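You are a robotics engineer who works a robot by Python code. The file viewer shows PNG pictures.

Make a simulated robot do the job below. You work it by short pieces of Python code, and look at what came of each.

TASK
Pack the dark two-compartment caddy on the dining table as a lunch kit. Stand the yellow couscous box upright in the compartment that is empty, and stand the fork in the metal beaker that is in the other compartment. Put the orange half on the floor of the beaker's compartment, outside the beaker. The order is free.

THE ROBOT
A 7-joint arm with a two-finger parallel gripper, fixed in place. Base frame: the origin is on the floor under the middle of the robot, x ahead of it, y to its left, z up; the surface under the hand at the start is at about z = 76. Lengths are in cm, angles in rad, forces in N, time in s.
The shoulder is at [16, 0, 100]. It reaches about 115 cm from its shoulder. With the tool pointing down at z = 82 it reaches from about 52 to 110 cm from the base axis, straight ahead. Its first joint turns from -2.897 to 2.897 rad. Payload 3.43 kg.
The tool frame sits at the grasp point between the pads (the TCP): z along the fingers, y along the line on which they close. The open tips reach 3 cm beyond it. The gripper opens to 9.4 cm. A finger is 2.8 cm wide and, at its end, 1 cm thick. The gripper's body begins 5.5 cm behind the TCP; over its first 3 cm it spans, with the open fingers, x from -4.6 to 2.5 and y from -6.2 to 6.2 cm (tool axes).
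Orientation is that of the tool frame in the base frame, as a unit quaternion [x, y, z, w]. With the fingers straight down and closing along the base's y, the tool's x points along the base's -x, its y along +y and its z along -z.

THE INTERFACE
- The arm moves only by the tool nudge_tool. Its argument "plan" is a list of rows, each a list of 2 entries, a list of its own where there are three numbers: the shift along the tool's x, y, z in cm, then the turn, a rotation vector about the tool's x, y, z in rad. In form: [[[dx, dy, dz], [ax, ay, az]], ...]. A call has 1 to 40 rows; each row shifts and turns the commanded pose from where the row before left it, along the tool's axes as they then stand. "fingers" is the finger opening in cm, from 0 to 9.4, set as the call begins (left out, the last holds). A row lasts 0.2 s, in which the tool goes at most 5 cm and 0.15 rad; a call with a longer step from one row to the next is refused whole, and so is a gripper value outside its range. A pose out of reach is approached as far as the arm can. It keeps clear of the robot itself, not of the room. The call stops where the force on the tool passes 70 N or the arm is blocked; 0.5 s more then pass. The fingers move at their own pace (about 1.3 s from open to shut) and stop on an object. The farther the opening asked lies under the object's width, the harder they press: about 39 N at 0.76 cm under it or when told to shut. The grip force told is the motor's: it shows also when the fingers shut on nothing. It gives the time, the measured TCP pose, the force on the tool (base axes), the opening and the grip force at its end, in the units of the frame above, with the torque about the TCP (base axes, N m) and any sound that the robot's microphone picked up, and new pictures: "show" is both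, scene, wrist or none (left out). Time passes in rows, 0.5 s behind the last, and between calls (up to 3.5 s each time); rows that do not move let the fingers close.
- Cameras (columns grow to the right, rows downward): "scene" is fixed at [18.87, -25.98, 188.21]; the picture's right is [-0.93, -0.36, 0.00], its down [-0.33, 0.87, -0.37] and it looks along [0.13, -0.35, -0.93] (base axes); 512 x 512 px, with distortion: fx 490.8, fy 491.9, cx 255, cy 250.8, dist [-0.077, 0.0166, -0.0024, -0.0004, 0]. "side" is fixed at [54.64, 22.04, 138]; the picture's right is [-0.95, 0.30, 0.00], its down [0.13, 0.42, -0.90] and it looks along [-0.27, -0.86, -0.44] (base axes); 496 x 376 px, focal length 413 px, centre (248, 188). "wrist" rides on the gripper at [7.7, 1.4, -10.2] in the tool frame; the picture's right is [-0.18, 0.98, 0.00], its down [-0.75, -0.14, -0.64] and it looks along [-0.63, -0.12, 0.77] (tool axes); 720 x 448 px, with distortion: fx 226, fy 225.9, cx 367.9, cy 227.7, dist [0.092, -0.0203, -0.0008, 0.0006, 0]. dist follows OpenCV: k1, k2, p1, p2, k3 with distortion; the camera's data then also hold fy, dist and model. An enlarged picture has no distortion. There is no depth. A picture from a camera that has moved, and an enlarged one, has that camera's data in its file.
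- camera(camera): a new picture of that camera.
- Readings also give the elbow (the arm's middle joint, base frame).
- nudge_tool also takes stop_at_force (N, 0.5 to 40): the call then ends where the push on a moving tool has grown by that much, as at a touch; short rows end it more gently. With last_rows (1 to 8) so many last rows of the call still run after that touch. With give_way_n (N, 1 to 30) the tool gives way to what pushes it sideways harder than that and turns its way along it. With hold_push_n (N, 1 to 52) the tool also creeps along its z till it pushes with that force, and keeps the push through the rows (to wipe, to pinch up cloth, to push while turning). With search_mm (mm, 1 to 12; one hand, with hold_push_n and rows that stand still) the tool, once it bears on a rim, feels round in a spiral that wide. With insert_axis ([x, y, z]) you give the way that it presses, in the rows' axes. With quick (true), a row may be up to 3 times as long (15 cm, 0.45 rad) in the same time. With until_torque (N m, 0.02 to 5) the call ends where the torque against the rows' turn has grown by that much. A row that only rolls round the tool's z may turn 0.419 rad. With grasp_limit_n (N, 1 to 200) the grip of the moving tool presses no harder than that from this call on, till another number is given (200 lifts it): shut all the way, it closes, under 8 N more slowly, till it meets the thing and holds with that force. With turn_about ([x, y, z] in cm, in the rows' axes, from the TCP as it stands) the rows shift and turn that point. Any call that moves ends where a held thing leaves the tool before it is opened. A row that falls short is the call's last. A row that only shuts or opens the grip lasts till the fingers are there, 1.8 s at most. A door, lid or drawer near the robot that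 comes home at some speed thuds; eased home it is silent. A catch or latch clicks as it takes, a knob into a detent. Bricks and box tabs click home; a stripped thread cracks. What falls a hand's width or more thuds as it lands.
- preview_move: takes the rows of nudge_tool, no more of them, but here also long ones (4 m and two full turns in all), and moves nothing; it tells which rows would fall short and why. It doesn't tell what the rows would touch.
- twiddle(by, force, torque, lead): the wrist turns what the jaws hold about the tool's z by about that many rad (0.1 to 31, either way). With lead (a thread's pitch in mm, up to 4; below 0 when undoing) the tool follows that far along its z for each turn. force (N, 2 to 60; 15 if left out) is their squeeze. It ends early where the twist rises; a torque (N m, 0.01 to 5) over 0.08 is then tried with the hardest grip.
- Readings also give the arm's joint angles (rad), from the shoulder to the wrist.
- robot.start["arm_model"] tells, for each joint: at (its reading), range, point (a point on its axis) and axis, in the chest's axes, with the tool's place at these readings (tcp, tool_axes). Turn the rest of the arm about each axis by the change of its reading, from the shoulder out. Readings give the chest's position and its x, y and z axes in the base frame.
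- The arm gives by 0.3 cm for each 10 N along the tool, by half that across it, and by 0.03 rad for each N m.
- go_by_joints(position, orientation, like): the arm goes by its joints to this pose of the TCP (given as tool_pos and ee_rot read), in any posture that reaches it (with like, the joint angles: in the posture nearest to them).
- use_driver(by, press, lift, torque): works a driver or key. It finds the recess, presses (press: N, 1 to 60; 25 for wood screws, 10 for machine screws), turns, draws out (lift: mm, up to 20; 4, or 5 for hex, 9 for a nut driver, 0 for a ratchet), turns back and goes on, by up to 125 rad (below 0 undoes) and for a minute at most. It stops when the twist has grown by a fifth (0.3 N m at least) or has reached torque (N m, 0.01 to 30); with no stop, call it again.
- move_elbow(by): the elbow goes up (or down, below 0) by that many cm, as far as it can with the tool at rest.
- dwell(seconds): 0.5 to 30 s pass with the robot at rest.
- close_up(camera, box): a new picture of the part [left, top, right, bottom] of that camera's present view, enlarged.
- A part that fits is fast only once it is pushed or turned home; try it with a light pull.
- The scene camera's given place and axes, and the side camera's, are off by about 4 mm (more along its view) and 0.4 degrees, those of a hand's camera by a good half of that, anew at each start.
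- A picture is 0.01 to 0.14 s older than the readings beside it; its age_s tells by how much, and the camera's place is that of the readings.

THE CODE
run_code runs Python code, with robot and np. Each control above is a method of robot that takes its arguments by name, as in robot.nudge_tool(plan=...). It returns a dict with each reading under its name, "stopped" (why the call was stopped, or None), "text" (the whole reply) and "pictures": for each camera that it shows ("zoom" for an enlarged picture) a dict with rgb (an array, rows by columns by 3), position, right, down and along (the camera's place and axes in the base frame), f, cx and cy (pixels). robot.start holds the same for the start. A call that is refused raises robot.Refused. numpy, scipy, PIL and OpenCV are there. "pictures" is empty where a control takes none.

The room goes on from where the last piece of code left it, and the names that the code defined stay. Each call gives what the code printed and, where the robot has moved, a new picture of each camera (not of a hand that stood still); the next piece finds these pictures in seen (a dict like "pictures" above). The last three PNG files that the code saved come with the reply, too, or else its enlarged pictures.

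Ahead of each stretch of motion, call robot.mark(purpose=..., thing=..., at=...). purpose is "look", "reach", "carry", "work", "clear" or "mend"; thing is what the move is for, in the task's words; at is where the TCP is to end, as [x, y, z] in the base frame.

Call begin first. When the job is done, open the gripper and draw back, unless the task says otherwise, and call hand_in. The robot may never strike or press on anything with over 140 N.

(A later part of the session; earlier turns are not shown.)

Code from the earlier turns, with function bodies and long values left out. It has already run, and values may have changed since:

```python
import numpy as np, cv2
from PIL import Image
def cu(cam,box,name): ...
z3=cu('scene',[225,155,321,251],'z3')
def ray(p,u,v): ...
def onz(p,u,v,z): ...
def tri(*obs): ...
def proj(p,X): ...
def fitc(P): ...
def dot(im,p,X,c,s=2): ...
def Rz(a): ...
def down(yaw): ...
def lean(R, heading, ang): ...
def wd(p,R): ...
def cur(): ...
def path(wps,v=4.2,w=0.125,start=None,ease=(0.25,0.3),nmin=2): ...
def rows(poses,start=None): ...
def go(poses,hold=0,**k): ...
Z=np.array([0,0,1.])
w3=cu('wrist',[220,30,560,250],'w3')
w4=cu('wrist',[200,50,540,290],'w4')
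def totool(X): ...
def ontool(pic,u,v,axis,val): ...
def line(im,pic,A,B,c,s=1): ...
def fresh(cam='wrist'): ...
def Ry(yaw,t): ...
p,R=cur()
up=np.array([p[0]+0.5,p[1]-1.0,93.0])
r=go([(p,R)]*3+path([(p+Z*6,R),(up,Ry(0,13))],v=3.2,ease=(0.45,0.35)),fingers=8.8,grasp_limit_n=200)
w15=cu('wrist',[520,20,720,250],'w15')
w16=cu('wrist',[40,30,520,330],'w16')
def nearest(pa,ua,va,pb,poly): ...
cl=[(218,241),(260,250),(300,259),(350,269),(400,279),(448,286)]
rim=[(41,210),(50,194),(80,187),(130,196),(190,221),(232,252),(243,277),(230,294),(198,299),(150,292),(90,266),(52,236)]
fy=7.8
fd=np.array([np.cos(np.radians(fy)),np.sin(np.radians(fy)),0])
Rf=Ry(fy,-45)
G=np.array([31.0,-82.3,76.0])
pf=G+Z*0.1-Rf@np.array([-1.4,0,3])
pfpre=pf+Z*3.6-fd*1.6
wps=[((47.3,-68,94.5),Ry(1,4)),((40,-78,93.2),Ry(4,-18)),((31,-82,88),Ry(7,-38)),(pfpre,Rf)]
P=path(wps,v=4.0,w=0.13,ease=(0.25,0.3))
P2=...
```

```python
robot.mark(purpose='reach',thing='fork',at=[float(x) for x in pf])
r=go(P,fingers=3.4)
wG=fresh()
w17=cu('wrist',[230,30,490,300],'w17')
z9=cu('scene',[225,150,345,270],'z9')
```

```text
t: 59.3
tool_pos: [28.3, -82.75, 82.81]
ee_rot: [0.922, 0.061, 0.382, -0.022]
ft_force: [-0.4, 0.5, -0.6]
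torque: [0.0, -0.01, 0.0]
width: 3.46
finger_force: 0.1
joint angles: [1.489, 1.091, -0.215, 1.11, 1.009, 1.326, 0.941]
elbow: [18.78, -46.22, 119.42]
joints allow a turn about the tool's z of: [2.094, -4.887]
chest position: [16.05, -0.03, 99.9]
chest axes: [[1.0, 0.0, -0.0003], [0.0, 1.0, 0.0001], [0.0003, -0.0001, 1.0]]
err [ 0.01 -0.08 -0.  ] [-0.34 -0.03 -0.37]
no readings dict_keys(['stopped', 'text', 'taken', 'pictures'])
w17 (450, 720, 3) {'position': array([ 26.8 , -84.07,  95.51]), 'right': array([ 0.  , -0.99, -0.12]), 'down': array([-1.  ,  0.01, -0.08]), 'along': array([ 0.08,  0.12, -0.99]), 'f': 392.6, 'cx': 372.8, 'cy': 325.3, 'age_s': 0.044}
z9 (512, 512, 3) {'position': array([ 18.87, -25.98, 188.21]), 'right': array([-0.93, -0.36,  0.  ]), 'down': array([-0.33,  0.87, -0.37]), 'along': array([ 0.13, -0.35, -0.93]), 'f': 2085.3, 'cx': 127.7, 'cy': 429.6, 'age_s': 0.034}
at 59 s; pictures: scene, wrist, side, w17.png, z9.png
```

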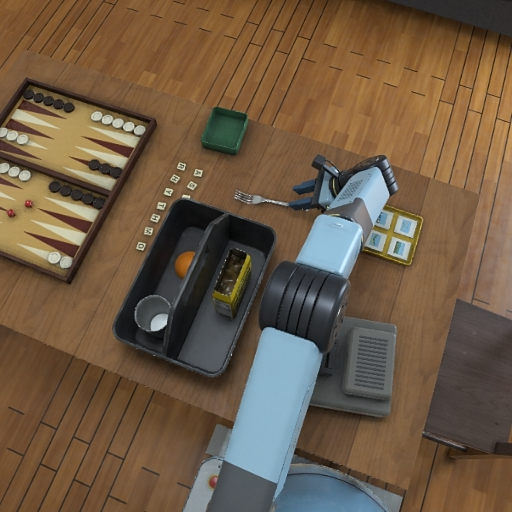

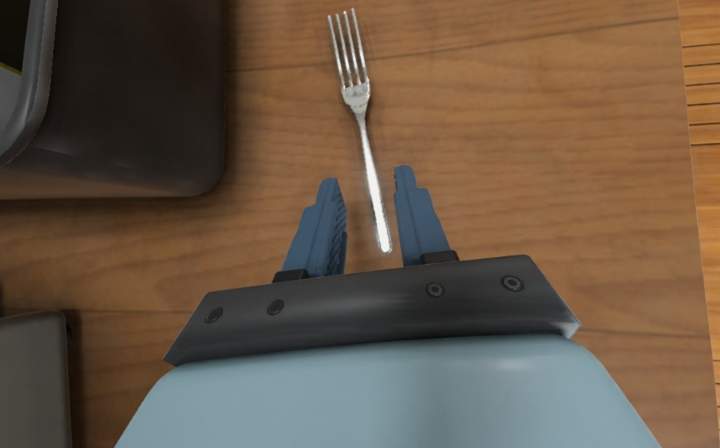

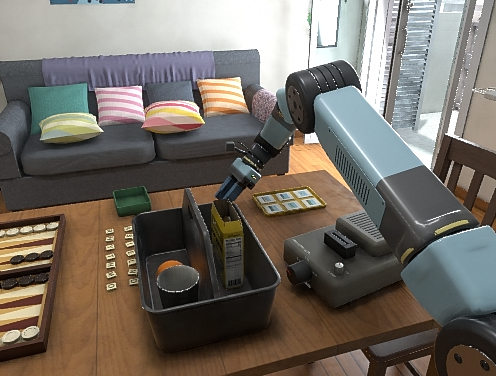

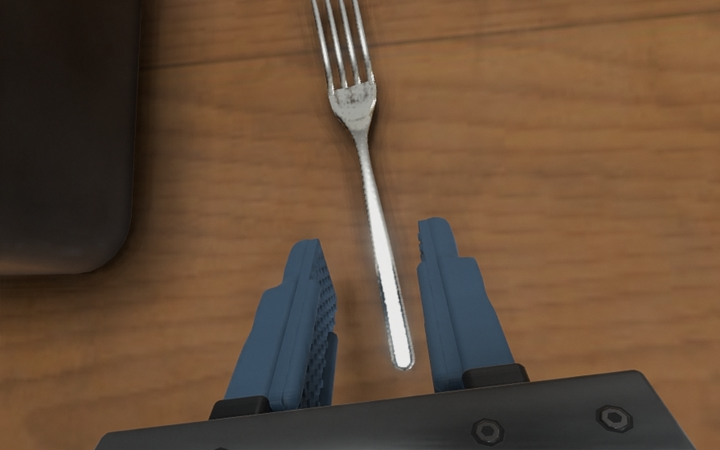

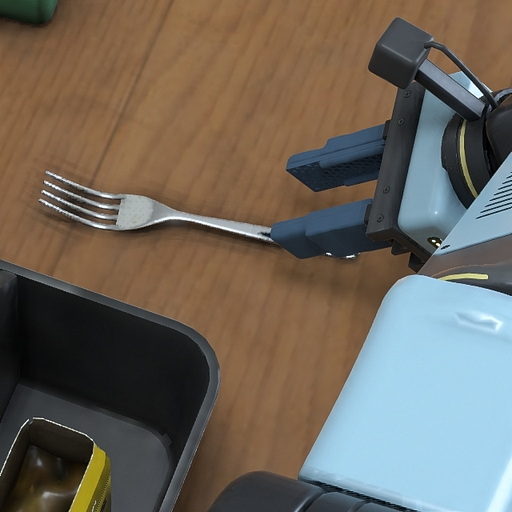

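```python
w18=cu('wrist',[300,0,430,130],'w18')
print('end',tri((w17,404,372),(w4,610,254)),tri((w17,404,372),(z3,450,286)),tri((w17,404,372),(w15,345,357)))
print('headA',tri((w17,375,81),(z3,158,216)),'headB',tri((w17,330,91),(z3,146,259)))
print('tines',tri((wG,353,9),(z3,57,188)),tri((wG,329,16),(z3,50,223)))
cw=[(361,140),(368,175),(376,215),(385,260),(393,310),(401,360)]
for u,v in cw: print(u,v,'scene',nearest(w17,u,v,z3,cl),' z77',onz(w17,u,v,76.7))
print('width',onz(w17,368,220,76.9)-onz(w17,385,217,76.9),onz(w17,377,265,76.7)-onz(w17,394,262,76.7),onz(w17,390,350,76.4)-onz(w17,411,347,76.4))
# scene-camera bias from the gripper itself
p,R=cur()
for yy in (-1.95,1.95):
    for xx in(-1.4,1.4): print(xx,yy,proj(z9,p+R@np.array([xx,yy,3])))
```

```text
w18 (450, 720, 3) {'position': array([ 26.8 , -84.07,  95.51]), 'right': array([ 0.  , -0.99, -0.12]), 'down': array([-1.  ,  0.01, -0.08]), 'along': array([ 0.08,  0.12, -0.99]), 'f': 863.5, 'cx': 370.9, 'cy': 814.7, 'age_s': 0.044}
end (array([ 25.99, -83.09,  76.42]), [0.14, 0.14]) (array([ 25.95, -83.23,  76.5 ]), [0.13, 0.13]) (array([ 26.18, -83.34,  76.6 ]), [0.16, 0.16])
headA (array([ 40.27, -81.73,  77.09]), [0.26, 0.26]) headB (array([ 40.03, -79.43,  76.95]), [0.27, 0.27])
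tines (array([ 44.94, -80.66,  78.59]), [0.2, 0.2]) (array([ 44.57, -78.77,  78.64]), [0.21, 0.21])
361 140 scene (array([ 37.  , -81.17,  77.61]), [0.2, 0.2])  z77 [ 37.73 -81.11  76.7 ]
368 175 scene (array([ 35.76, -81.51,  76.94]), [0.0, 0.0])  z77 [ 35.88 -81.47  76.7 ]
376 215 scene (array([ 33.8 , -81.87,  76.69]), [0.0, 0.0])  z77 [ 33.8  -81.88  76.7 ]
385 260 scene (array([ 31.6 , -82.3 ,  76.43]), [0.01, 0.01])  z77 [ 31.52 -82.32  76.7 ]
393 310 scene (array([ 29.09, -82.68,  76.4 ]), [0.0, 0.0])  z77 [ 29.06 -82.7   76.7 ]
401 360 scene (array([ 26.65, -83.06,  76.51]), [0.0, 0.0])  z77 [ 26.65 -83.07  76.7 ]
width [-0.11  0.84  0.  ] [-0.12  0.83  0.  ] [-0.14  1.02  0.  ]
-1.4 -1.95 [296.62 244.38]
1.4 -1.95 [265.3  221.75]
-1.4 1.95 [310.08 186.31]
1.4 1.95 [279.31 163.13]
at 59 s; pictures: w18.png
```

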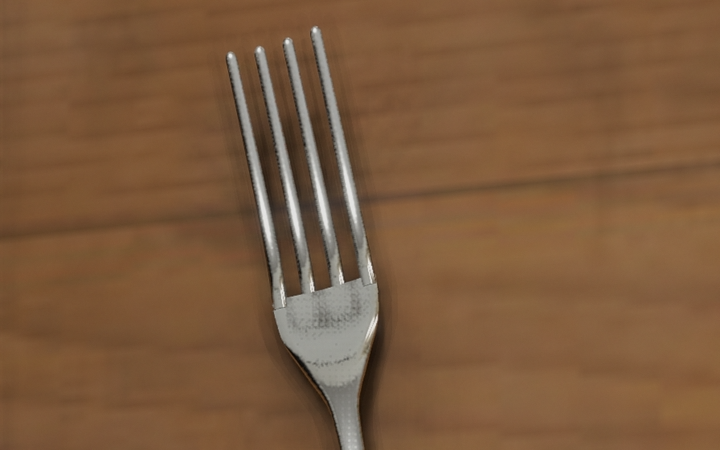

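```python
fy=9.6;fd=np.array([np.cos(np.radians(fy)),np.sin(np.radians(fy)),0])
Rf=Ry(fy,-45)
G=np.array([31.0,-82.38,76.0])
pf=G-Rf@np.array([-1.4,0,3])
poses=path([(pf+Z*0.6,Rf)],v=0.5,ease=(0.15,0.2))+[(pf+Z*(0.6-0.18*k),Rf) for k in range(1,7)]
r=go(poses,stop_at_force=2.5)
p,R=cur();print('low corner',p+R@np.array([-1.4,1.9,3]),p+R@np.array([-1.4,-1.9,3]))
w19=cu('wrist',[280,130,460,290],'w19')
```

```text
t: 62.6
tool_pos: [29.89, -82.43, 79.12]
ee_rot: [0.92, 0.077, 0.383, -0.034]
ft_force: [-0.9, 1.5, 1.4]
torque: [0.0, -0.01, 0.01]
width: 3.43
finger_force: 0.1
joint angles: [1.48, 1.148, -0.201, 1.08, 1.005, 1.319, 0.92]
elbow: [19.43, -47.11, 116.65]
joints allow a turn about the tool's z of: [2.094, -4.712]
chest position: [16.05, -0.02, 99.9]
chest axes: [[1.0, 0.0, -0.0003], [0.0, 1.0, 0.0], [0.0003, 0.0, 1.0]]
stopped in row 14: the force on the tool changed by as much as was asked; the commanded pose now lies on the row's line, as far along as the tool got
err [0.01 0.14 0.49] [ 0.24 -0.18  0.05]
low corner [ 31.33 -84.1   76.01] [ 30.7  -80.35  76.02]
w19 (450, 720, 3) {'position': array([ 28.15, -84.08,  91.72]), 'right': array([ 0.04, -0.99, -0.13]), 'down': array([-1.  , -0.02, -0.08]), 'along': array([ 0.08,  0.14, -0.99]), 'f': 643.5, 'cx': 354.4, 'cy': 273.5, 'age_s': 0.054}
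at 63 s; pictures: scene, wrist, side, w19.png
```

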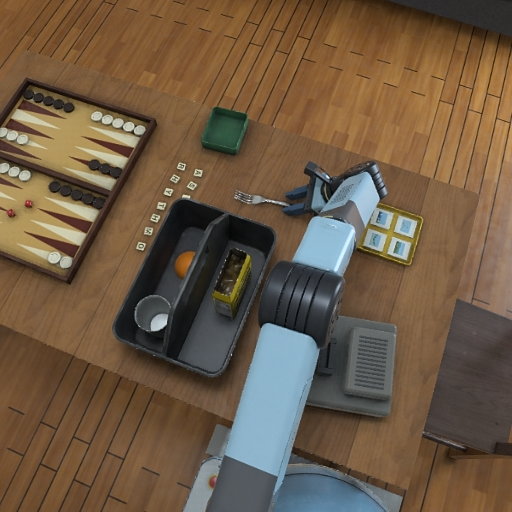

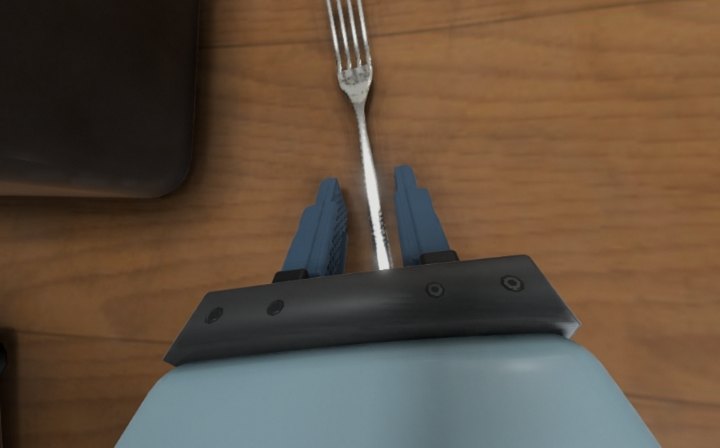

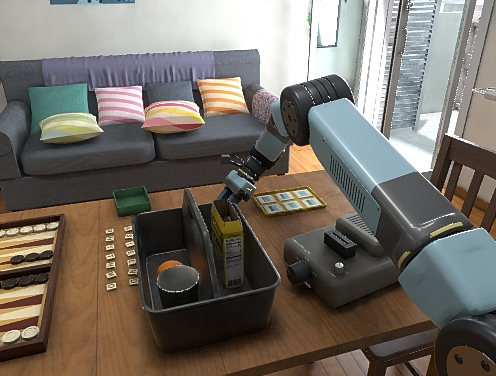

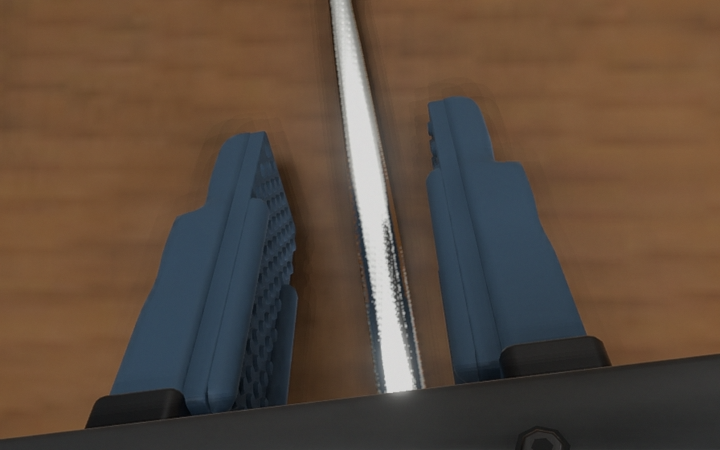

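```python
r=go([],hold=1,fingers=0)
wH=fresh();pH,RH=cur()
robot.mark(purpose='carry',thing='fork',at=[53,-42.3,92])
r=go(path([(pH+Z*2.5,RH)],v=0.8,ease=(0.6,0.3)))
wI=fresh()
w20=cu('wrist',[250,0,490,290],'w20')
z10=cu('scene',[225,150,345,270],'z10')
```

```text
t: 63.3
tool_pos: [29.9, -82.46, 79.12]
ee_rot: [0.92, 0.076, 0.383, -0.034]
ft_force: [-0.2, -0.4, 1.8]
mean force: [-0.13, -0.56, 1.88]
torque: [-0.06, -0.01, -0.03]
width: 0.91
finger_force: 39.0
joint angles: [1.48, 1.148, -0.201, 1.08, 1.005, 1.319, 0.92]
elbow: [19.43, -47.11, 116.65]
joints allow a turn about the tool's z of: [2.094, -4.712]
chest position: [16.05, -0.03, 99.9]
chest axes: [[1.0, 0.0, -0.0003], [0.0, 1.0, 0.0], [0.0003, 0.0, 1.0]]
no readings dict_keys(['stopped', 'text', 'taken', 'pictures'])
t: 64.9
tool_pos: [29.94, -82.44, 81.68]
ee_rot: [0.92, 0.077, 0.383, -0.034]
ft_force: [0.7, 0.1, -0.5]
torque: [-0.03, 0.06, -0.01]
width: 0.91
finger_force: 39.0
joint angles: [1.478, 1.115, -0.204, 1.086, 0.997, 1.337, 0.941]
elbow: [19.65, -46.63, 118.32]
joints allow a turn about the tool's z of: [2.094, -4.712]
chest position: [16.05, -0.03, 99.9]
chest axes: [[1.0, 0.0, -0.0003], [0.0, 1.0, 0.0001], [0.0003, -0.0001, 1.0]]
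err [0.04 0.02 0.06] [-0.04 -0.    0.11]
no readings dict_keys(['stopped', 'text', 'taken', 'pictures'])
w20 (450, 720, 3) {'position': array([ 28.27, -84.09,  94.32]), 'right': array([ 0.03, -0.99, -0.13]), 'down': array([-1.  , -0.02, -0.08]), 'along': array([ 0.08,  0.13, -0.99]), 'f': 369.6, 'cx': 356.8, 'cy': 348.6, 'age_s': 0.051}
z10 (512, 512, 3) {'position': array([ 18.87, -25.98, 188.21]), 'right': array([-0.93, -0.36,  0.  ]), 'down': array([-0.33,  0.87, -0.37]), 'along': array([ 0.13, -0.35, -0.93]), 'f': 2085.3, 'cx': 127.7, 'cy': 429.6, 'age_s': 0.041}
at 65 s; pictures: scene, wrist, side, w20.png, z10.png
```

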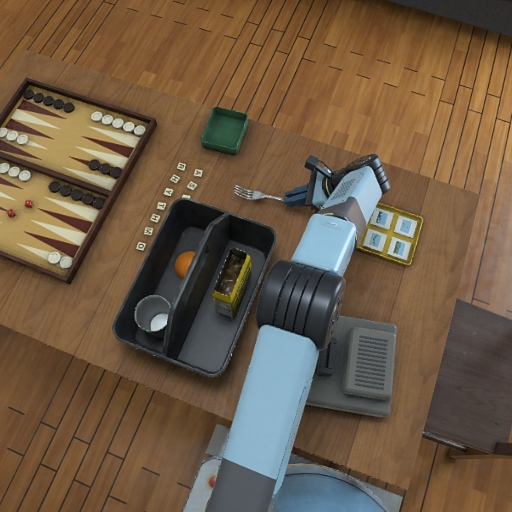

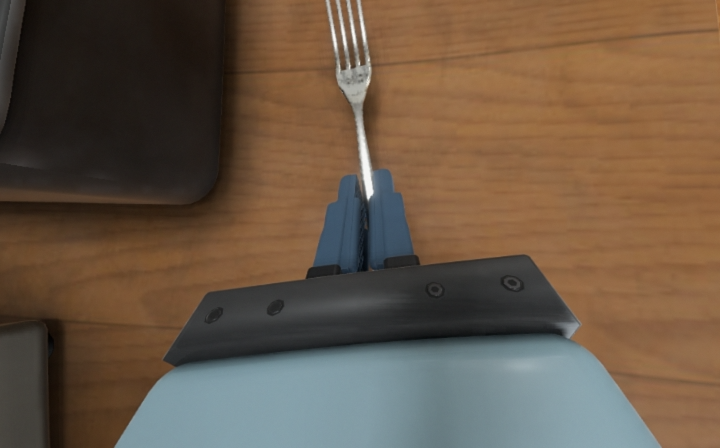

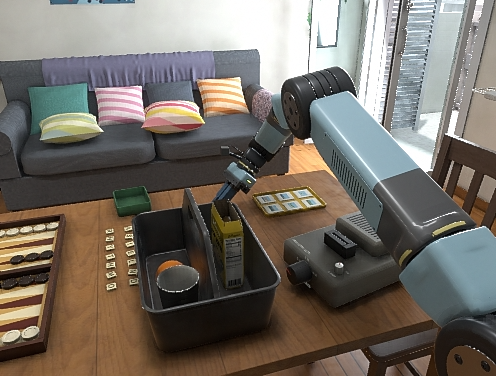

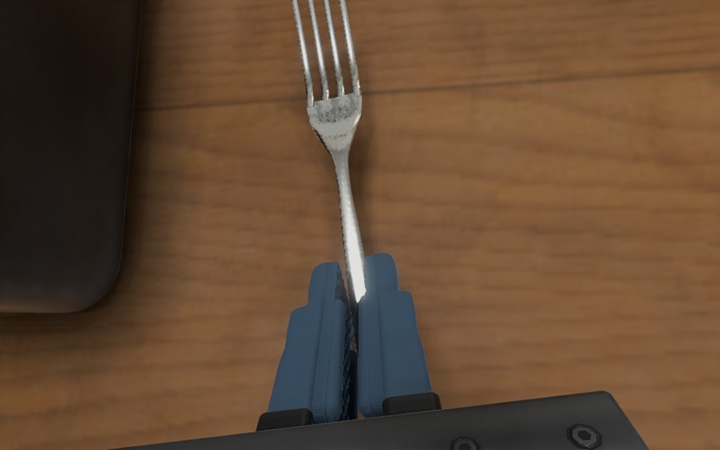

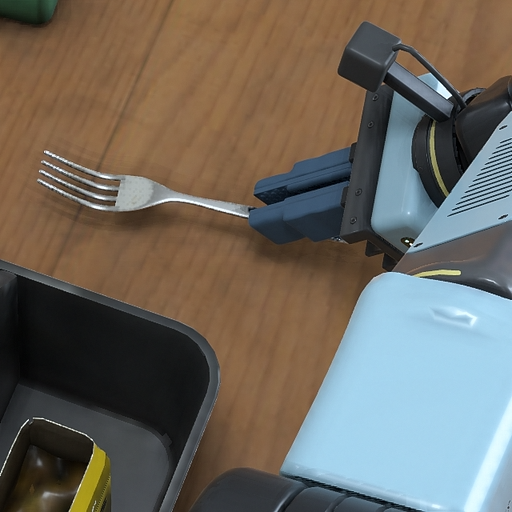

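```python
FK={k:RH.T@(np.array(v)-pH) for k,v in dict(tip=(45.4,-79.95,77.9),bowl=(40.8,-80.7,76.2),neck=(37.2,-81.3,77.2),butt=(26.0,-83.2,76.35)).items()}
for k in FK: FK[k][1]=0
print(FK)
def boxd(X,lo,hi): return np.linalg.norm(np.maximum(0,np.maximum(np.array(lo)-X,X-np.array(hi))))
def divd(X):
    ys=np.linspace(-69.6,-35.4,60);zs=np.interp(ys,[-69.6,-62.6,-42,-35.4],[87.9,96.2,96.2,87])
    return min(boxd(X,(42.2,y-.3,76),(43.7,y+.3,z)) for y,z in zip(ys,zs))
def clear(q,S,inside=False):
    f=[FK['tip'],FK['bowl'],FK['neck'],FK['butt']]
    g=[np.array([x,y,z]) for x,y,z in [(a,b,3) for a in(-1.4,1.4) for b in(-2.5,2.5)]+[(a,b,-1) for a in(-1.6,1.6) for b in(-3.3,3.3)]+[(a,b,c) for a in(-2.5,2.5) for b in(-5.2,5.2) for c in(-5.5,-10)]+[(-4.6,b,-5.5) for b in(-2,2)]+[(9,1.4,-9.5),(11,1.4,-12)]]
    out=[]
    for pts in (f,g):
        X=[q+S@x for x in pts]
        out+= [min(divd(x) for x in X),min(boxd(x,(32.8,-60.5,76),(38.4,-49,94)) for x in X),min(boxd(x,(29.4,-70.4,76),(55.8,-34.6,87.8)) for x in X)]
    return np.array(out)
BK=np.array([48.75,-42.3,76.6])
YW=80;hd=np.array([np.cos(np.radians(YW)),np.sin(np.radians(YW)),0])
Rab=Ry(YW,41);pab=BK+hd*0.6+Z*(89.8-76.6)-Rab@FK['tip']
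Rin=Ry(YW,33);pin=BK+hd*0.6-Rin@FK['tip']
wps=[((31.3,-82,89),Ry(12,-38)),((38.5,-78,100.5),Ry(25,-12)),((46.3,-64,107),Ry(50,18)),((48.6,-50,107),Ry(73,36)),(pab,Rab)]
P=path(wps,v=4.0,w=0.125,ease=(0.22,0.28))
for q,S in P+[(pin,Rin)]: print(q,'tip',q+S@FK['tip'],clear(q,S))
print({k:pin+Rin@v for k,v in FK.items()}, pin+Rin@np.array([1.4,0,3]))
print(len(P),robot.preview_move(plan=rows(P+[(pin,Rin)]))['text'])
```

```text
{'tip': array([10.19,  0.  , 12.01]), 'bowl': array([5.7 , 0.  , 9.89]), 'neck': array([3.84, 0.  , 6.6 ]), 'butt': array([-4.76,  0.  , -0.87])}
[ 29.98 -82.44  82.06] tip [ 45.45 -79.79  80.76] [10.04 20.22  9.39 13.52 18.14  7.67]
[ 30.11 -82.42  83.19] tip [ 45.55 -79.71  81.65] [ 9.98 20.17  9.31 13.43 18.05  7.66]
[ 30.39 -82.33  85.04] tip [ 45.76 -79.51  83.06] [ 9.82 20.04  9.11 13.2  17.84  7.98]
[ 30.93 -82.14  87.61] tip [ 46.14 -79.08  84.9 ] [ 9.5  19.76  8.68 12.75 17.44  8.54]
[ 31.95 -81.75  90.81] tip [ 46.8  -78.3   86.88] [ 8.95 19.26  7.9  11.95 16.95  8.38]
[ 33.65 -81.    94.11] tip [ 47.81 -76.98  88.52] [ 8.21 18.44  6.62 11.22 16.78  8.64]
[ 35.46 -80.06  96.82] tip [ 48.73 -75.53  89.64] [ 7.51 17.57  5.44 11.   16.42  9.31]
[ 37.28 -78.94  99.12] tip [ 49.45 -73.95  90.45] [ 6.9  16.65  4.44 10.85 15.53 10.3 ]
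[ 38.99 -77.54 101.02] tip [ 49.91 -72.17  91.03] [ 6.49 15.55  3.68 10.53 14.66 11.28]
[ 40.64 -75.62 102.73] tip [ 50.22 -70.02  91.56] [ 5.93 14.2   3.76  9.91 13.69 12.26]
[ 42.22 -73.29 104.27] tip [ 50.42 -67.66  92.06] [ 5.28 12.78  4.26  9.04 12.81 13.44]
[ 43.69 -70.67 105.55] tip [ 50.5  -65.18  92.45] [ 4.66 11.51  4.65  8.09 12.18 14.6 ]
[ 45.   -67.81 106.5 ] tip [ 50.44 -62.64  92.65] [ 4.17 10.52  4.85  7.56 11.84 15.47]
[ 46.09 -64.75 106.98] tip [ 50.23 -60.04  92.53] [ 4.1   9.85  4.73  7.55 11.69 15.9 ]
[ 46.89 -61.63 107.  ] tip [ 49.87 -57.52  92.09] [ 4.17  9.62  4.29  7.6  11.72 15.9 ]
[ 47.53 -58.62 107.  ] tip [ 49.52 -55.27  91.74] [ 4.24  9.68  3.94  7.66 11.92 15.89]
[ 48.05 -55.46 107.  ] tip [ 49.23 -52.98  91.49] [ 4.35  9.78  3.69  7.75 12.12 15.9 ]
[ 48.46 -51.93 107.  ] tip [ 49.02 -50.37  91.34] [ 4.48  9.92  3.54  7.85 12.3  15.93]
[ 48.67 -48.71 106.94] tip [ 48.91 -47.81  91.22] [ 4.59 10.02  3.42  7.87 12.38 15.9 ]
[ 48.79 -46.1  106.56] tip [ 48.87 -45.65  90.82] [ 4.68 10.13  3.02  7.56 12.46 15.54]
[ 48.85 -44.09 106.13] tip [ 48.86 -43.95  90.39] [ 4.74 10.51  2.59  7.2  12.74 15.13]
[ 48.88 -42.66 105.8 ] tip [ 48.85 -42.71  90.06] [ 4.78 10.97  2.26  6.91 13.08 14.81]
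[ 48.89 -41.81 105.61] tip [ 48.85 -41.96  89.86] [ 4.8  11.3   2.06  6.73 13.35 14.63]
[ 48.89 -41.53 105.55] tip [ 48.85 -41.71  89.8 ] [ 4.81 11.43  2.    6.68 13.45 14.57]
[ 48.51 -43.69  92.22] tip [ 48.85 -41.71  76.6 ] [4.19 9.79 0.   1.42 7.75 1.14]
{'tip': array([ 48.85, -41.71,  76.6 ]), 'bowl': array([ 48.4 , -44.28,  80.82]), 'neck': array([ 48.44, -44.05,  84.59]), 'butt': array([ 47.89, -47.16,  95.54])} [ 48.43 -44.14  88.94]
24 every row is in reach
at 65 s; pictures: scene, wrist, side
```

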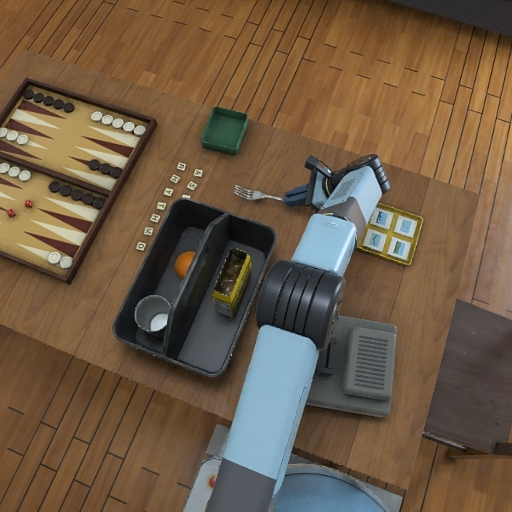

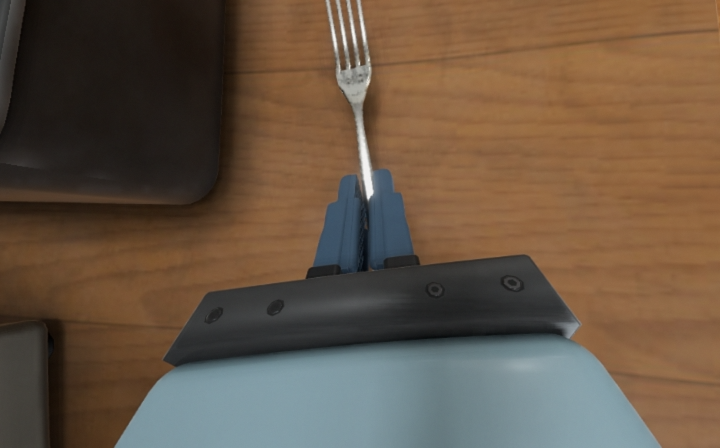

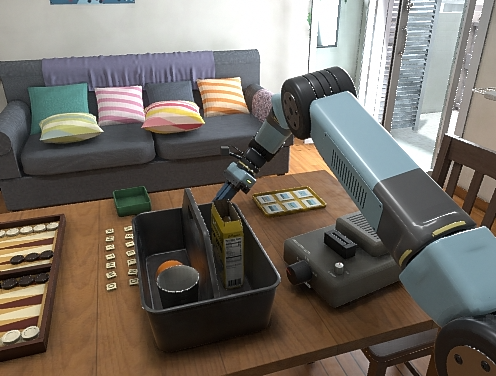

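```python
robot.mark(purpose='carry',thing='fork',at=[float(x) for x in pin])
r=go(P)
wJ=fresh()
w21=cu('wrist',[220,0,500,200],'w21')
s16=cu('side',[110,160,270,320],'s16')
z11=cu('scene',[100,250,220,370],'z11')
```

```text
t: 70.0
tool_pos: [48.84, -41.56, 105.43]
ee_rot: [0.716, 0.604, -0.269, 0.223]
ft_force: [-0.1, 0.1, -0.3]
torque: [0.0, 0.05, 0.0]
width: 0.91
finger_force: 39.2
joint angles: [-0.264, 0.236, -1.045, 2.218, -0.813, 0.55, 1.663]
elbow: [30.36, 0.13, 147.77]
joints allow a turn about the tool's z of: [3.142, -4.712]
chest position: [16.08, -0.02, 99.89]
chest axes: [[1.0, 0.0, -0.0006], [0.0, 1.0, 0.0], [0.0006, 0.0, 1.0]]
err [-0.05 -0.03 -0.12] [0.14 0.3  0.18]
no readings dict_keys(['stopped', 'text', 'taken', 'pictures'])
w21 (450, 720, 3) {'position': array([ 52.53, -29.24, 108.05]), 'right': array([ 0.95, -0.31,  0.11]), 'down': array([-0.16, -0.12,  0.98]), 'along': array([-0.29, -0.94, -0.17]), 'f': 545.2, 'cx': 377.7, 'cy': 514.3, 'age_s': 0.03}
s16 (376, 496, 3) {'position': array([ 54.64,  22.04, 138.  ]), 'right': array([-0.95,  0.3 ,  0.  ]), 'down': array([ 0.13,  0.42, -0.9 ]), 'along': array([-0.27, -0.86, -0.44]), 'f': 970.9, 'cx': 384.3, 'cy': 65.8, 'age_s': 0.032}
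z11 (512, 512, 3) {'position': array([ 18.87, -25.98, 188.21]), 'right': array([-0.93, -0.36,  0.  ]), 'down': array([-0.33,  0.87, -0.37]), 'along': array([ 0.13, -0.35, -0.93]), 'f': 2060.3, 'cx': 659.0, 'cy': 4.2, 'age_s': 0.054}
at 70 s; pictures: scene, wrist, side, w21.png, s16.png, z11.png
```

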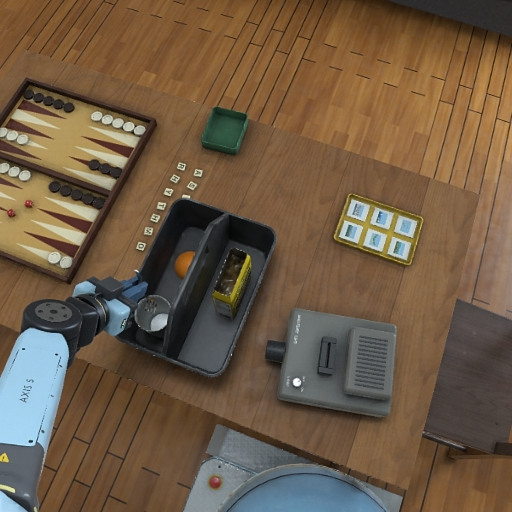

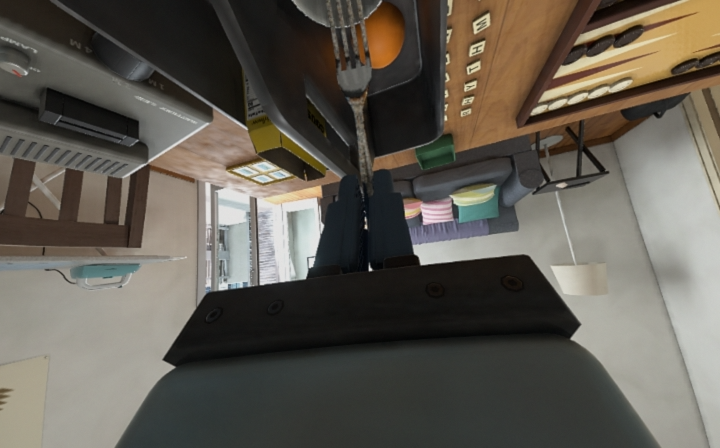

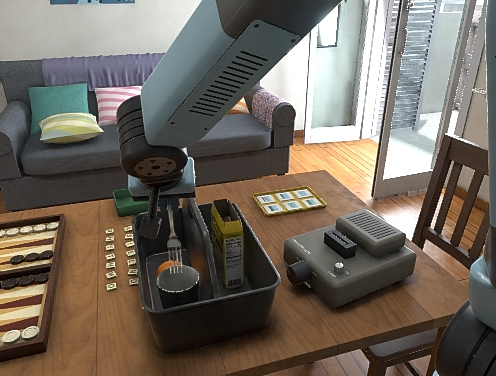

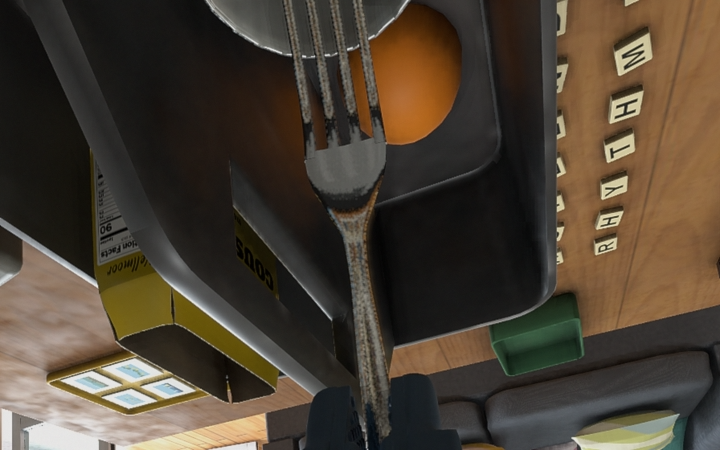

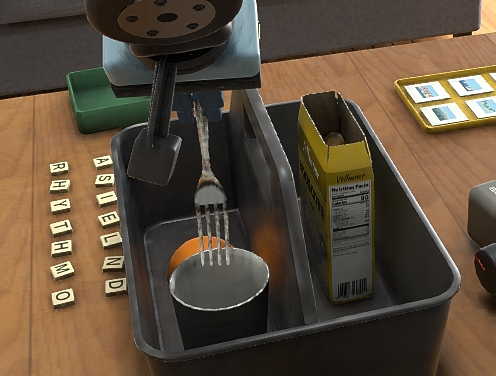

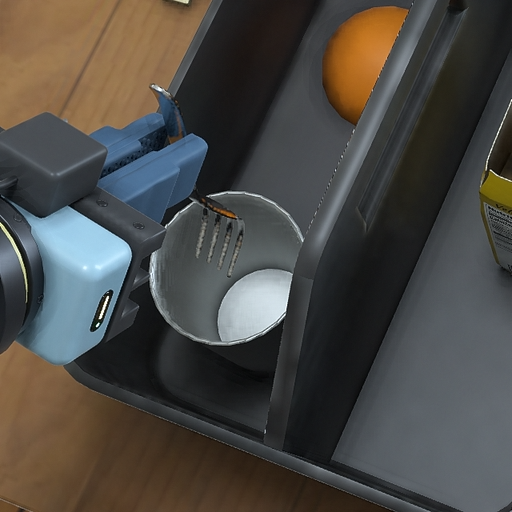

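```python
a=tri((z11,198,256),(s16,203,265));b=tri((z11,229,277),(s16,228,264));print(a,b,(a[0]+b[0])/2)
p,R=cur();print('model tip',p+R@FK['tip'])
print('rim from wrist',[onz(w21,u,v,z) for z in (87.3,87.8) for u,v in [(215,10),(260,45),(305,57),(360,48),(405,10)]])
for z in (87.3,87.8,88.2): print(z,fitc([onz(w21,u,v,z) for u,v in [(208,1),(230,27),(260,46),(300,57),(362,47),(388,28),(409,2)]])[:2])
```

```text
(array([ 49.52, -42.32,  89.09]), [0.09, 0.09]) (array([ 47.6 , -41.89,  89.07]), [0.06, 0.06]) [ 48.56 -42.11  89.08]
model tip [ 48.73 -41.7   89.68]
rim from wrist [array([ 44.61, -43.09,  87.3 ]), array([ 45.42, -44.73,  87.3 ]), array([ 46.74, -45.79,  87.3 ]), array([ 48.79, -46.3 ,  87.3 ]), array([ 50.73, -45.68,  87.3 ]), array([ 44.8 , -42.76,  87.8 ]), array([ 45.59, -44.36,  87.8 ]), array([ 46.88, -45.39,  87.8 ]), array([ 48.88, -45.89,  87.8 ]), array([ 50.77, -45.29,  87.8 ])]
87.3 (array([ 48.55, -42.23]), np.float64(4.04))
87.8 (array([ 48.65, -41.92]), np.float64(3.95))
88.2 (array([ 48.73, -41.67]), np.float64(3.87))
at 70 s; pictures: none, as the robot has not moved
```

```python
Rin=Ry(YW,32.5);pin=BK+hd*0.65+np.array([-0.05,0,0])-Rin@FK['tip']
r=go(path([(pin+Z*2.0,Rin)],v=2.2,w=0.05,ease=(0.3,0.5)))
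if r['stopped'] is None and np.linalg.norm(r['ft_force'])<2.2:
    p,R=cur()
    r=go([(p-Z*0.2*k,R) for k in range(1,14)],stop_at_force=2)
p,R=cur();print('model tip',p+R@FK['tip'],'low finger corner',p+R@np.array([1.4,0,3]))
wK=fresh()
w22=cu('wrist',[220,0,500,200],'w22')
z12=cu('scene',[110,260,200,350],'z12')
```

```text
t: 72.1
tool_pos: [48.48, -43.6, 94.09]
ee_rot: [0.735, 0.618, -0.215, 0.181]
ft_force: [-1.1, 0.7, -1.4]
torque: [0.03, 0.01, 0.04]
width: 0.91
finger_force: 39.1
joint angles: [0.082, 0.424, -0.801, 2.243, -0.572, 0.297, 1.485]
elbow: [39.15, -5.18, 143.97]
joints allow a turn about the tool's z of: [3.142, -5.061]
chest position: [16.07, -0.03, 99.89]
chest axes: [[1.0, 0.0, -0.0005], [0.0, 1.0, 0.0001], [0.0005, -0.0001, 1.0]]
err [ 0.04  0.17 -0.11] [-0.13  0.    0.12]
t: 74.6
tool_pos: [48.4, -43.57, 92.48]
ee_rot: [0.735, 0.617, -0.216, 0.18]
ft_force: [-0.5, -0.6, 2.5]
torque: [-0.07, 0.02, -0.02]
width: 0.91
finger_force: 38.8
joint angles: [0.082, 0.464, -0.805, 2.251, -0.567, 0.253, 1.499]
elbow: [40.76, -5.09, 143.4]
joints allow a turn about the tool's z of: [3.142, -5.061]
chest position: [16.07, -0.02, 99.9]
chest axes: [[1.0, 0.0, -0.0005], [0.0, 1.0, 0.0], [0.0005, 0.0, 1.0]]
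stopped in row 10: the force on the tool changed by as much as was asked; the commanded pose now lies on the row's line, as far along as the tool got
err [-0.08  0.03  0.99] [-0.01  0.13 -0.13]
model tip [ 48.74 -41.49  76.87] low finger corner [ 48.32 -44.    89.2 ]
no readings dict_keys(['stopped', 'text', 'taken', 'pictures'])
w22 (450, 720, 3) {'position': array([ 51.99, -31.97,  96.82]), 'right': array([ 0.94, -0.32,  0.1 ]), 'down': array([-0.19, -0.26,  0.95]), 'along': array([-0.28, -0.91, -0.3 ]), 'f': 545.2, 'cx': 377.7, 'cy': 514.3, 'age_s': 0.055}
z12 (512, 512, 3) {'position': array([ 18.87, -25.98, 188.21]), 'right': array([-0.93, -0.36,  0.  ]), 'down': array([-0.33,  0.87, -0.37]), 'along': array([ 0.13, -0.35, -0.93]), 'f': 2747.0, 'cx': 820.1, 'cy': -50.1, 'age_s': 0.045}
at 75 s; pictures: scene, wrist, side, w22.png, z12.png
```

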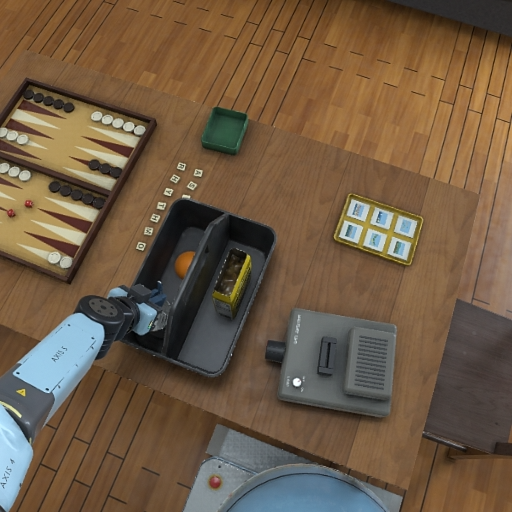

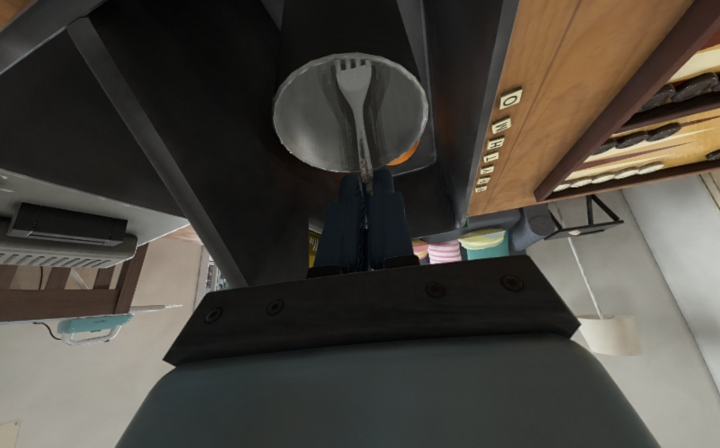

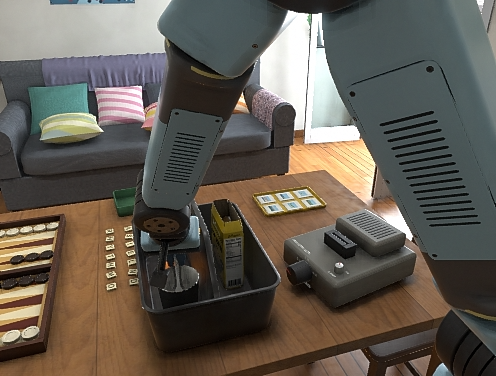

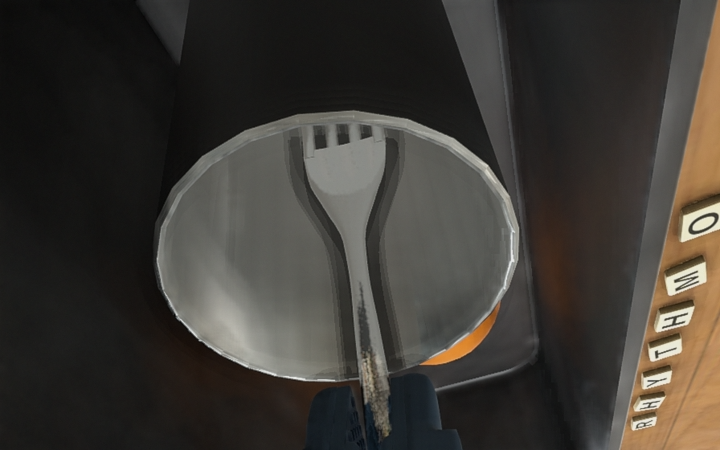

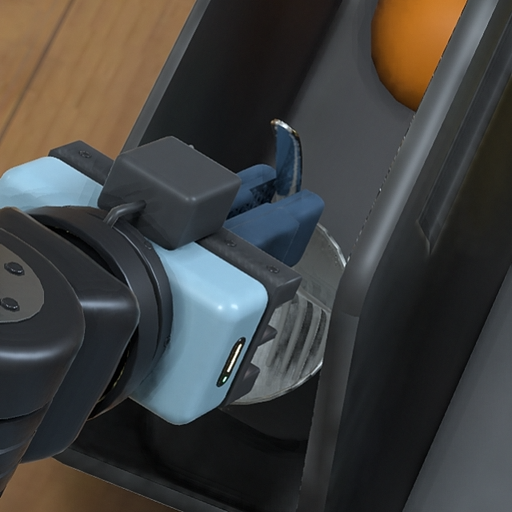

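```python
p,R=cur()
e1=p-R[:,2]*9+np.array([0.4,0,0.5])
e2=e1+np.array([3.0,2.0,10.0])
Pa=[(p,R)]*4+path([(e1,R)],v=2.6,ease=(0.5,0.2))
print(robot.preview_move(plan=rows(Pa+path([(e2,Ry(YW,26))],start=(e1,R))))['text'])
robot.mark(purpose='clear',thing='fork',at=[float(x) for x in e2])
r=go(Pa,fingers=3.6)
if r['stopped'] is None:
    r=go(path([(e2,Ry(YW,26))],v=3.2,ease=(0.3,0.5)),fingers=9.4)
z13=cu('scene',[105,190,295,380],'z13')
s17=cu('side',[115,175,295,355],'s17')
```

```text
every row is in reach
t: 77.7
tool_pos: [49.59, -38.76, 100.56]
ee_rot: [0.736, 0.616, -0.213, 0.183]
ft_force: [0.1, 0.2, -0.1]
torque: [0.0, 0.0, 0.01]
width: 3.59
finger_force: 0.1
joint angles: [-0.133, 0.257, -0.897, 2.251, -0.613, 0.492, 1.539]
elbow: [31.47, -1.15, 147.68]
joints allow a turn about the tool's z of: [3.142, -4.712]
chest position: [16.07, -0.02, 99.9]
chest axes: [[1.0, 0.0, -0.0005], [0.0, 1.0, 0.0], [0.0005, 0.0, 1.0]]
err [-0.07  0.03  0.  ] [-0.04 -0.51 -0.02]
t: 79.4
tool_pos: [52.65, -36.81, 110.38]
ee_rot: [0.746, 0.627, -0.173, 0.143]
ft_force: [-1.2, -0.2, 0.7]
torque: [-0.01, 0.0, 0.02]
width: 9.41
finger_force: 0.0
joint angles: [-0.136, 0.105, -0.817, 2.072, -0.442, 0.826, 1.347]
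elbow: [24.35, -1.81, 149.15]
joints allow a turn about the tool's z of: [3.142, -4.363]
chest position: [16.07, -0.02, 99.9]
chest axes: [[1.0, 0.0, -0.0005], [0.0, 1.0, 0.0], [0.0005, 0.0, 1.0]]
err [-0.01 -0.02 -0.18] [0.09 0.19 0.05]
z13 (512, 512, 3) {'position': array([ 18.87, -25.98, 188.21]), 'right': array([-0.93, -0.36,  0.  ]), 'down': array([-0.33,  0.87, -0.37]), 'along': array([ 0.13, -0.35, -0.93]), 'f': 1306.6, 'cx': 404.6, 'cy': 162.9, 'age_s': 0.033}
s17 (376, 496, 3) {'position': array([ 54.64,  22.04, 138.  ]), 'right': array([-0.95,  0.3 ,  0.  ]), 'down': array([ 0.13,  0.42, -0.9 ]), 'along': array([-0.27, -0.86, -0.44]), 'f': 863.0, 'cx': 337.8, 'cy': 27.2, 'age_s': 0.045}
at 79 s; pictures: scene, wrist, side, z13.png, s17.png
```

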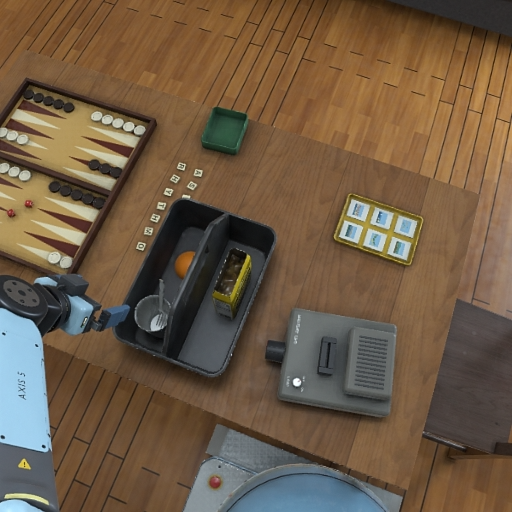

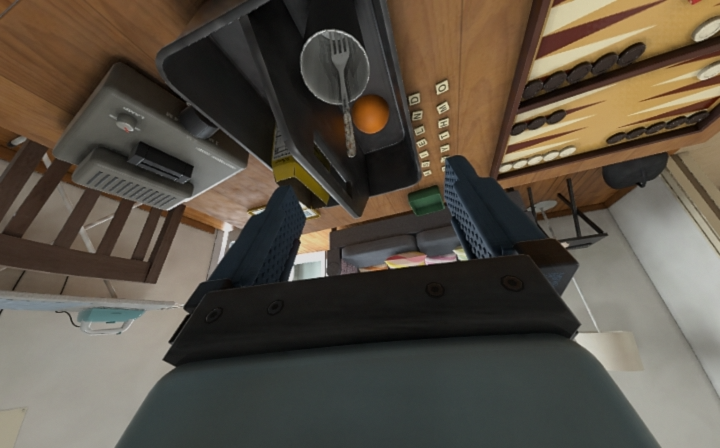

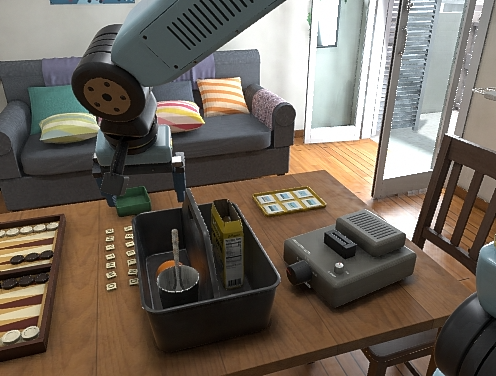

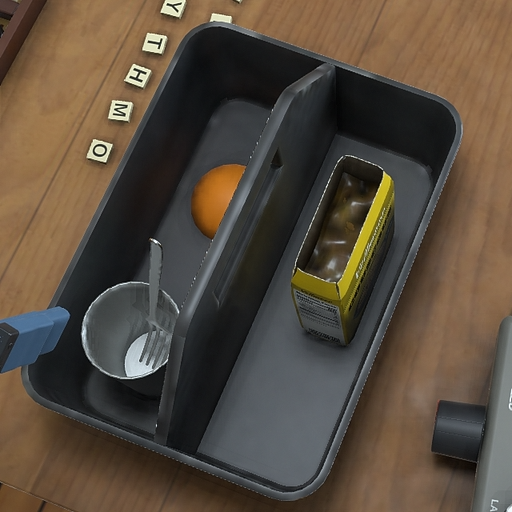

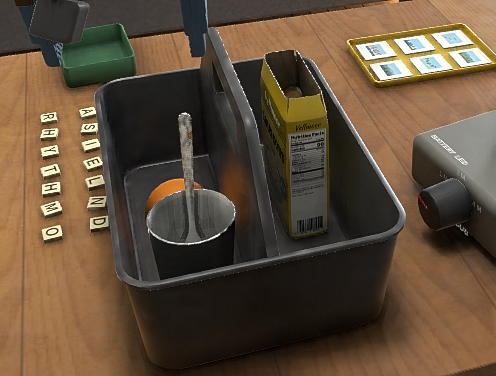

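```python
butt=tri((z13,154,240),(s17,184,113));tip=onz(z13,152,366,76.7)
d=butt[0]-tip;print(butt,tip,'lean',np.degrees(np.arctan2(np.hypot(d[0],d[1]),d[2])))
print('box bottom',tri((z13,346,346),(s17,327,232)),'crease',tri((z13,342,305),(s17,325,116)))
a=robot.start['pictures']['scene']['rgb'].astype(int);b=fresh('scene')['rgb'].astype(int)
Image.fromarray(np.clip(np.abs(a-b).sum(2)*2,0,255).astype(np.uint8)).resize((768,768)).save('diff.png')
```

```text
(array([ 47.53, -48.24,  94.88]), [0.07, 0.07]) [ 48.36 -42.06  76.7 ] lean 18.941164503736186
box bottom (array([ 33.32, -49.74,  76.1 ]), [0.1, 0.1]) crease (array([ 33.16, -49.6 ,  90.97]), [0.23, 0.23])
no readings dict_keys(['stopped', 'text', 'taken', 'pictures'])
at 79 s; pictures: diff.png
```

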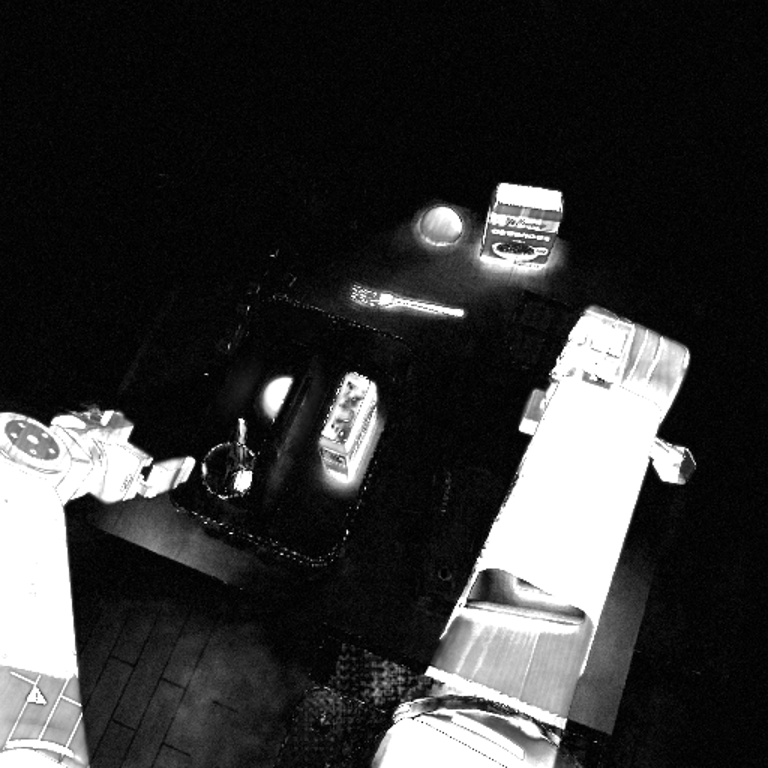

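Request:
hand_in()

```text
Handed in.
```

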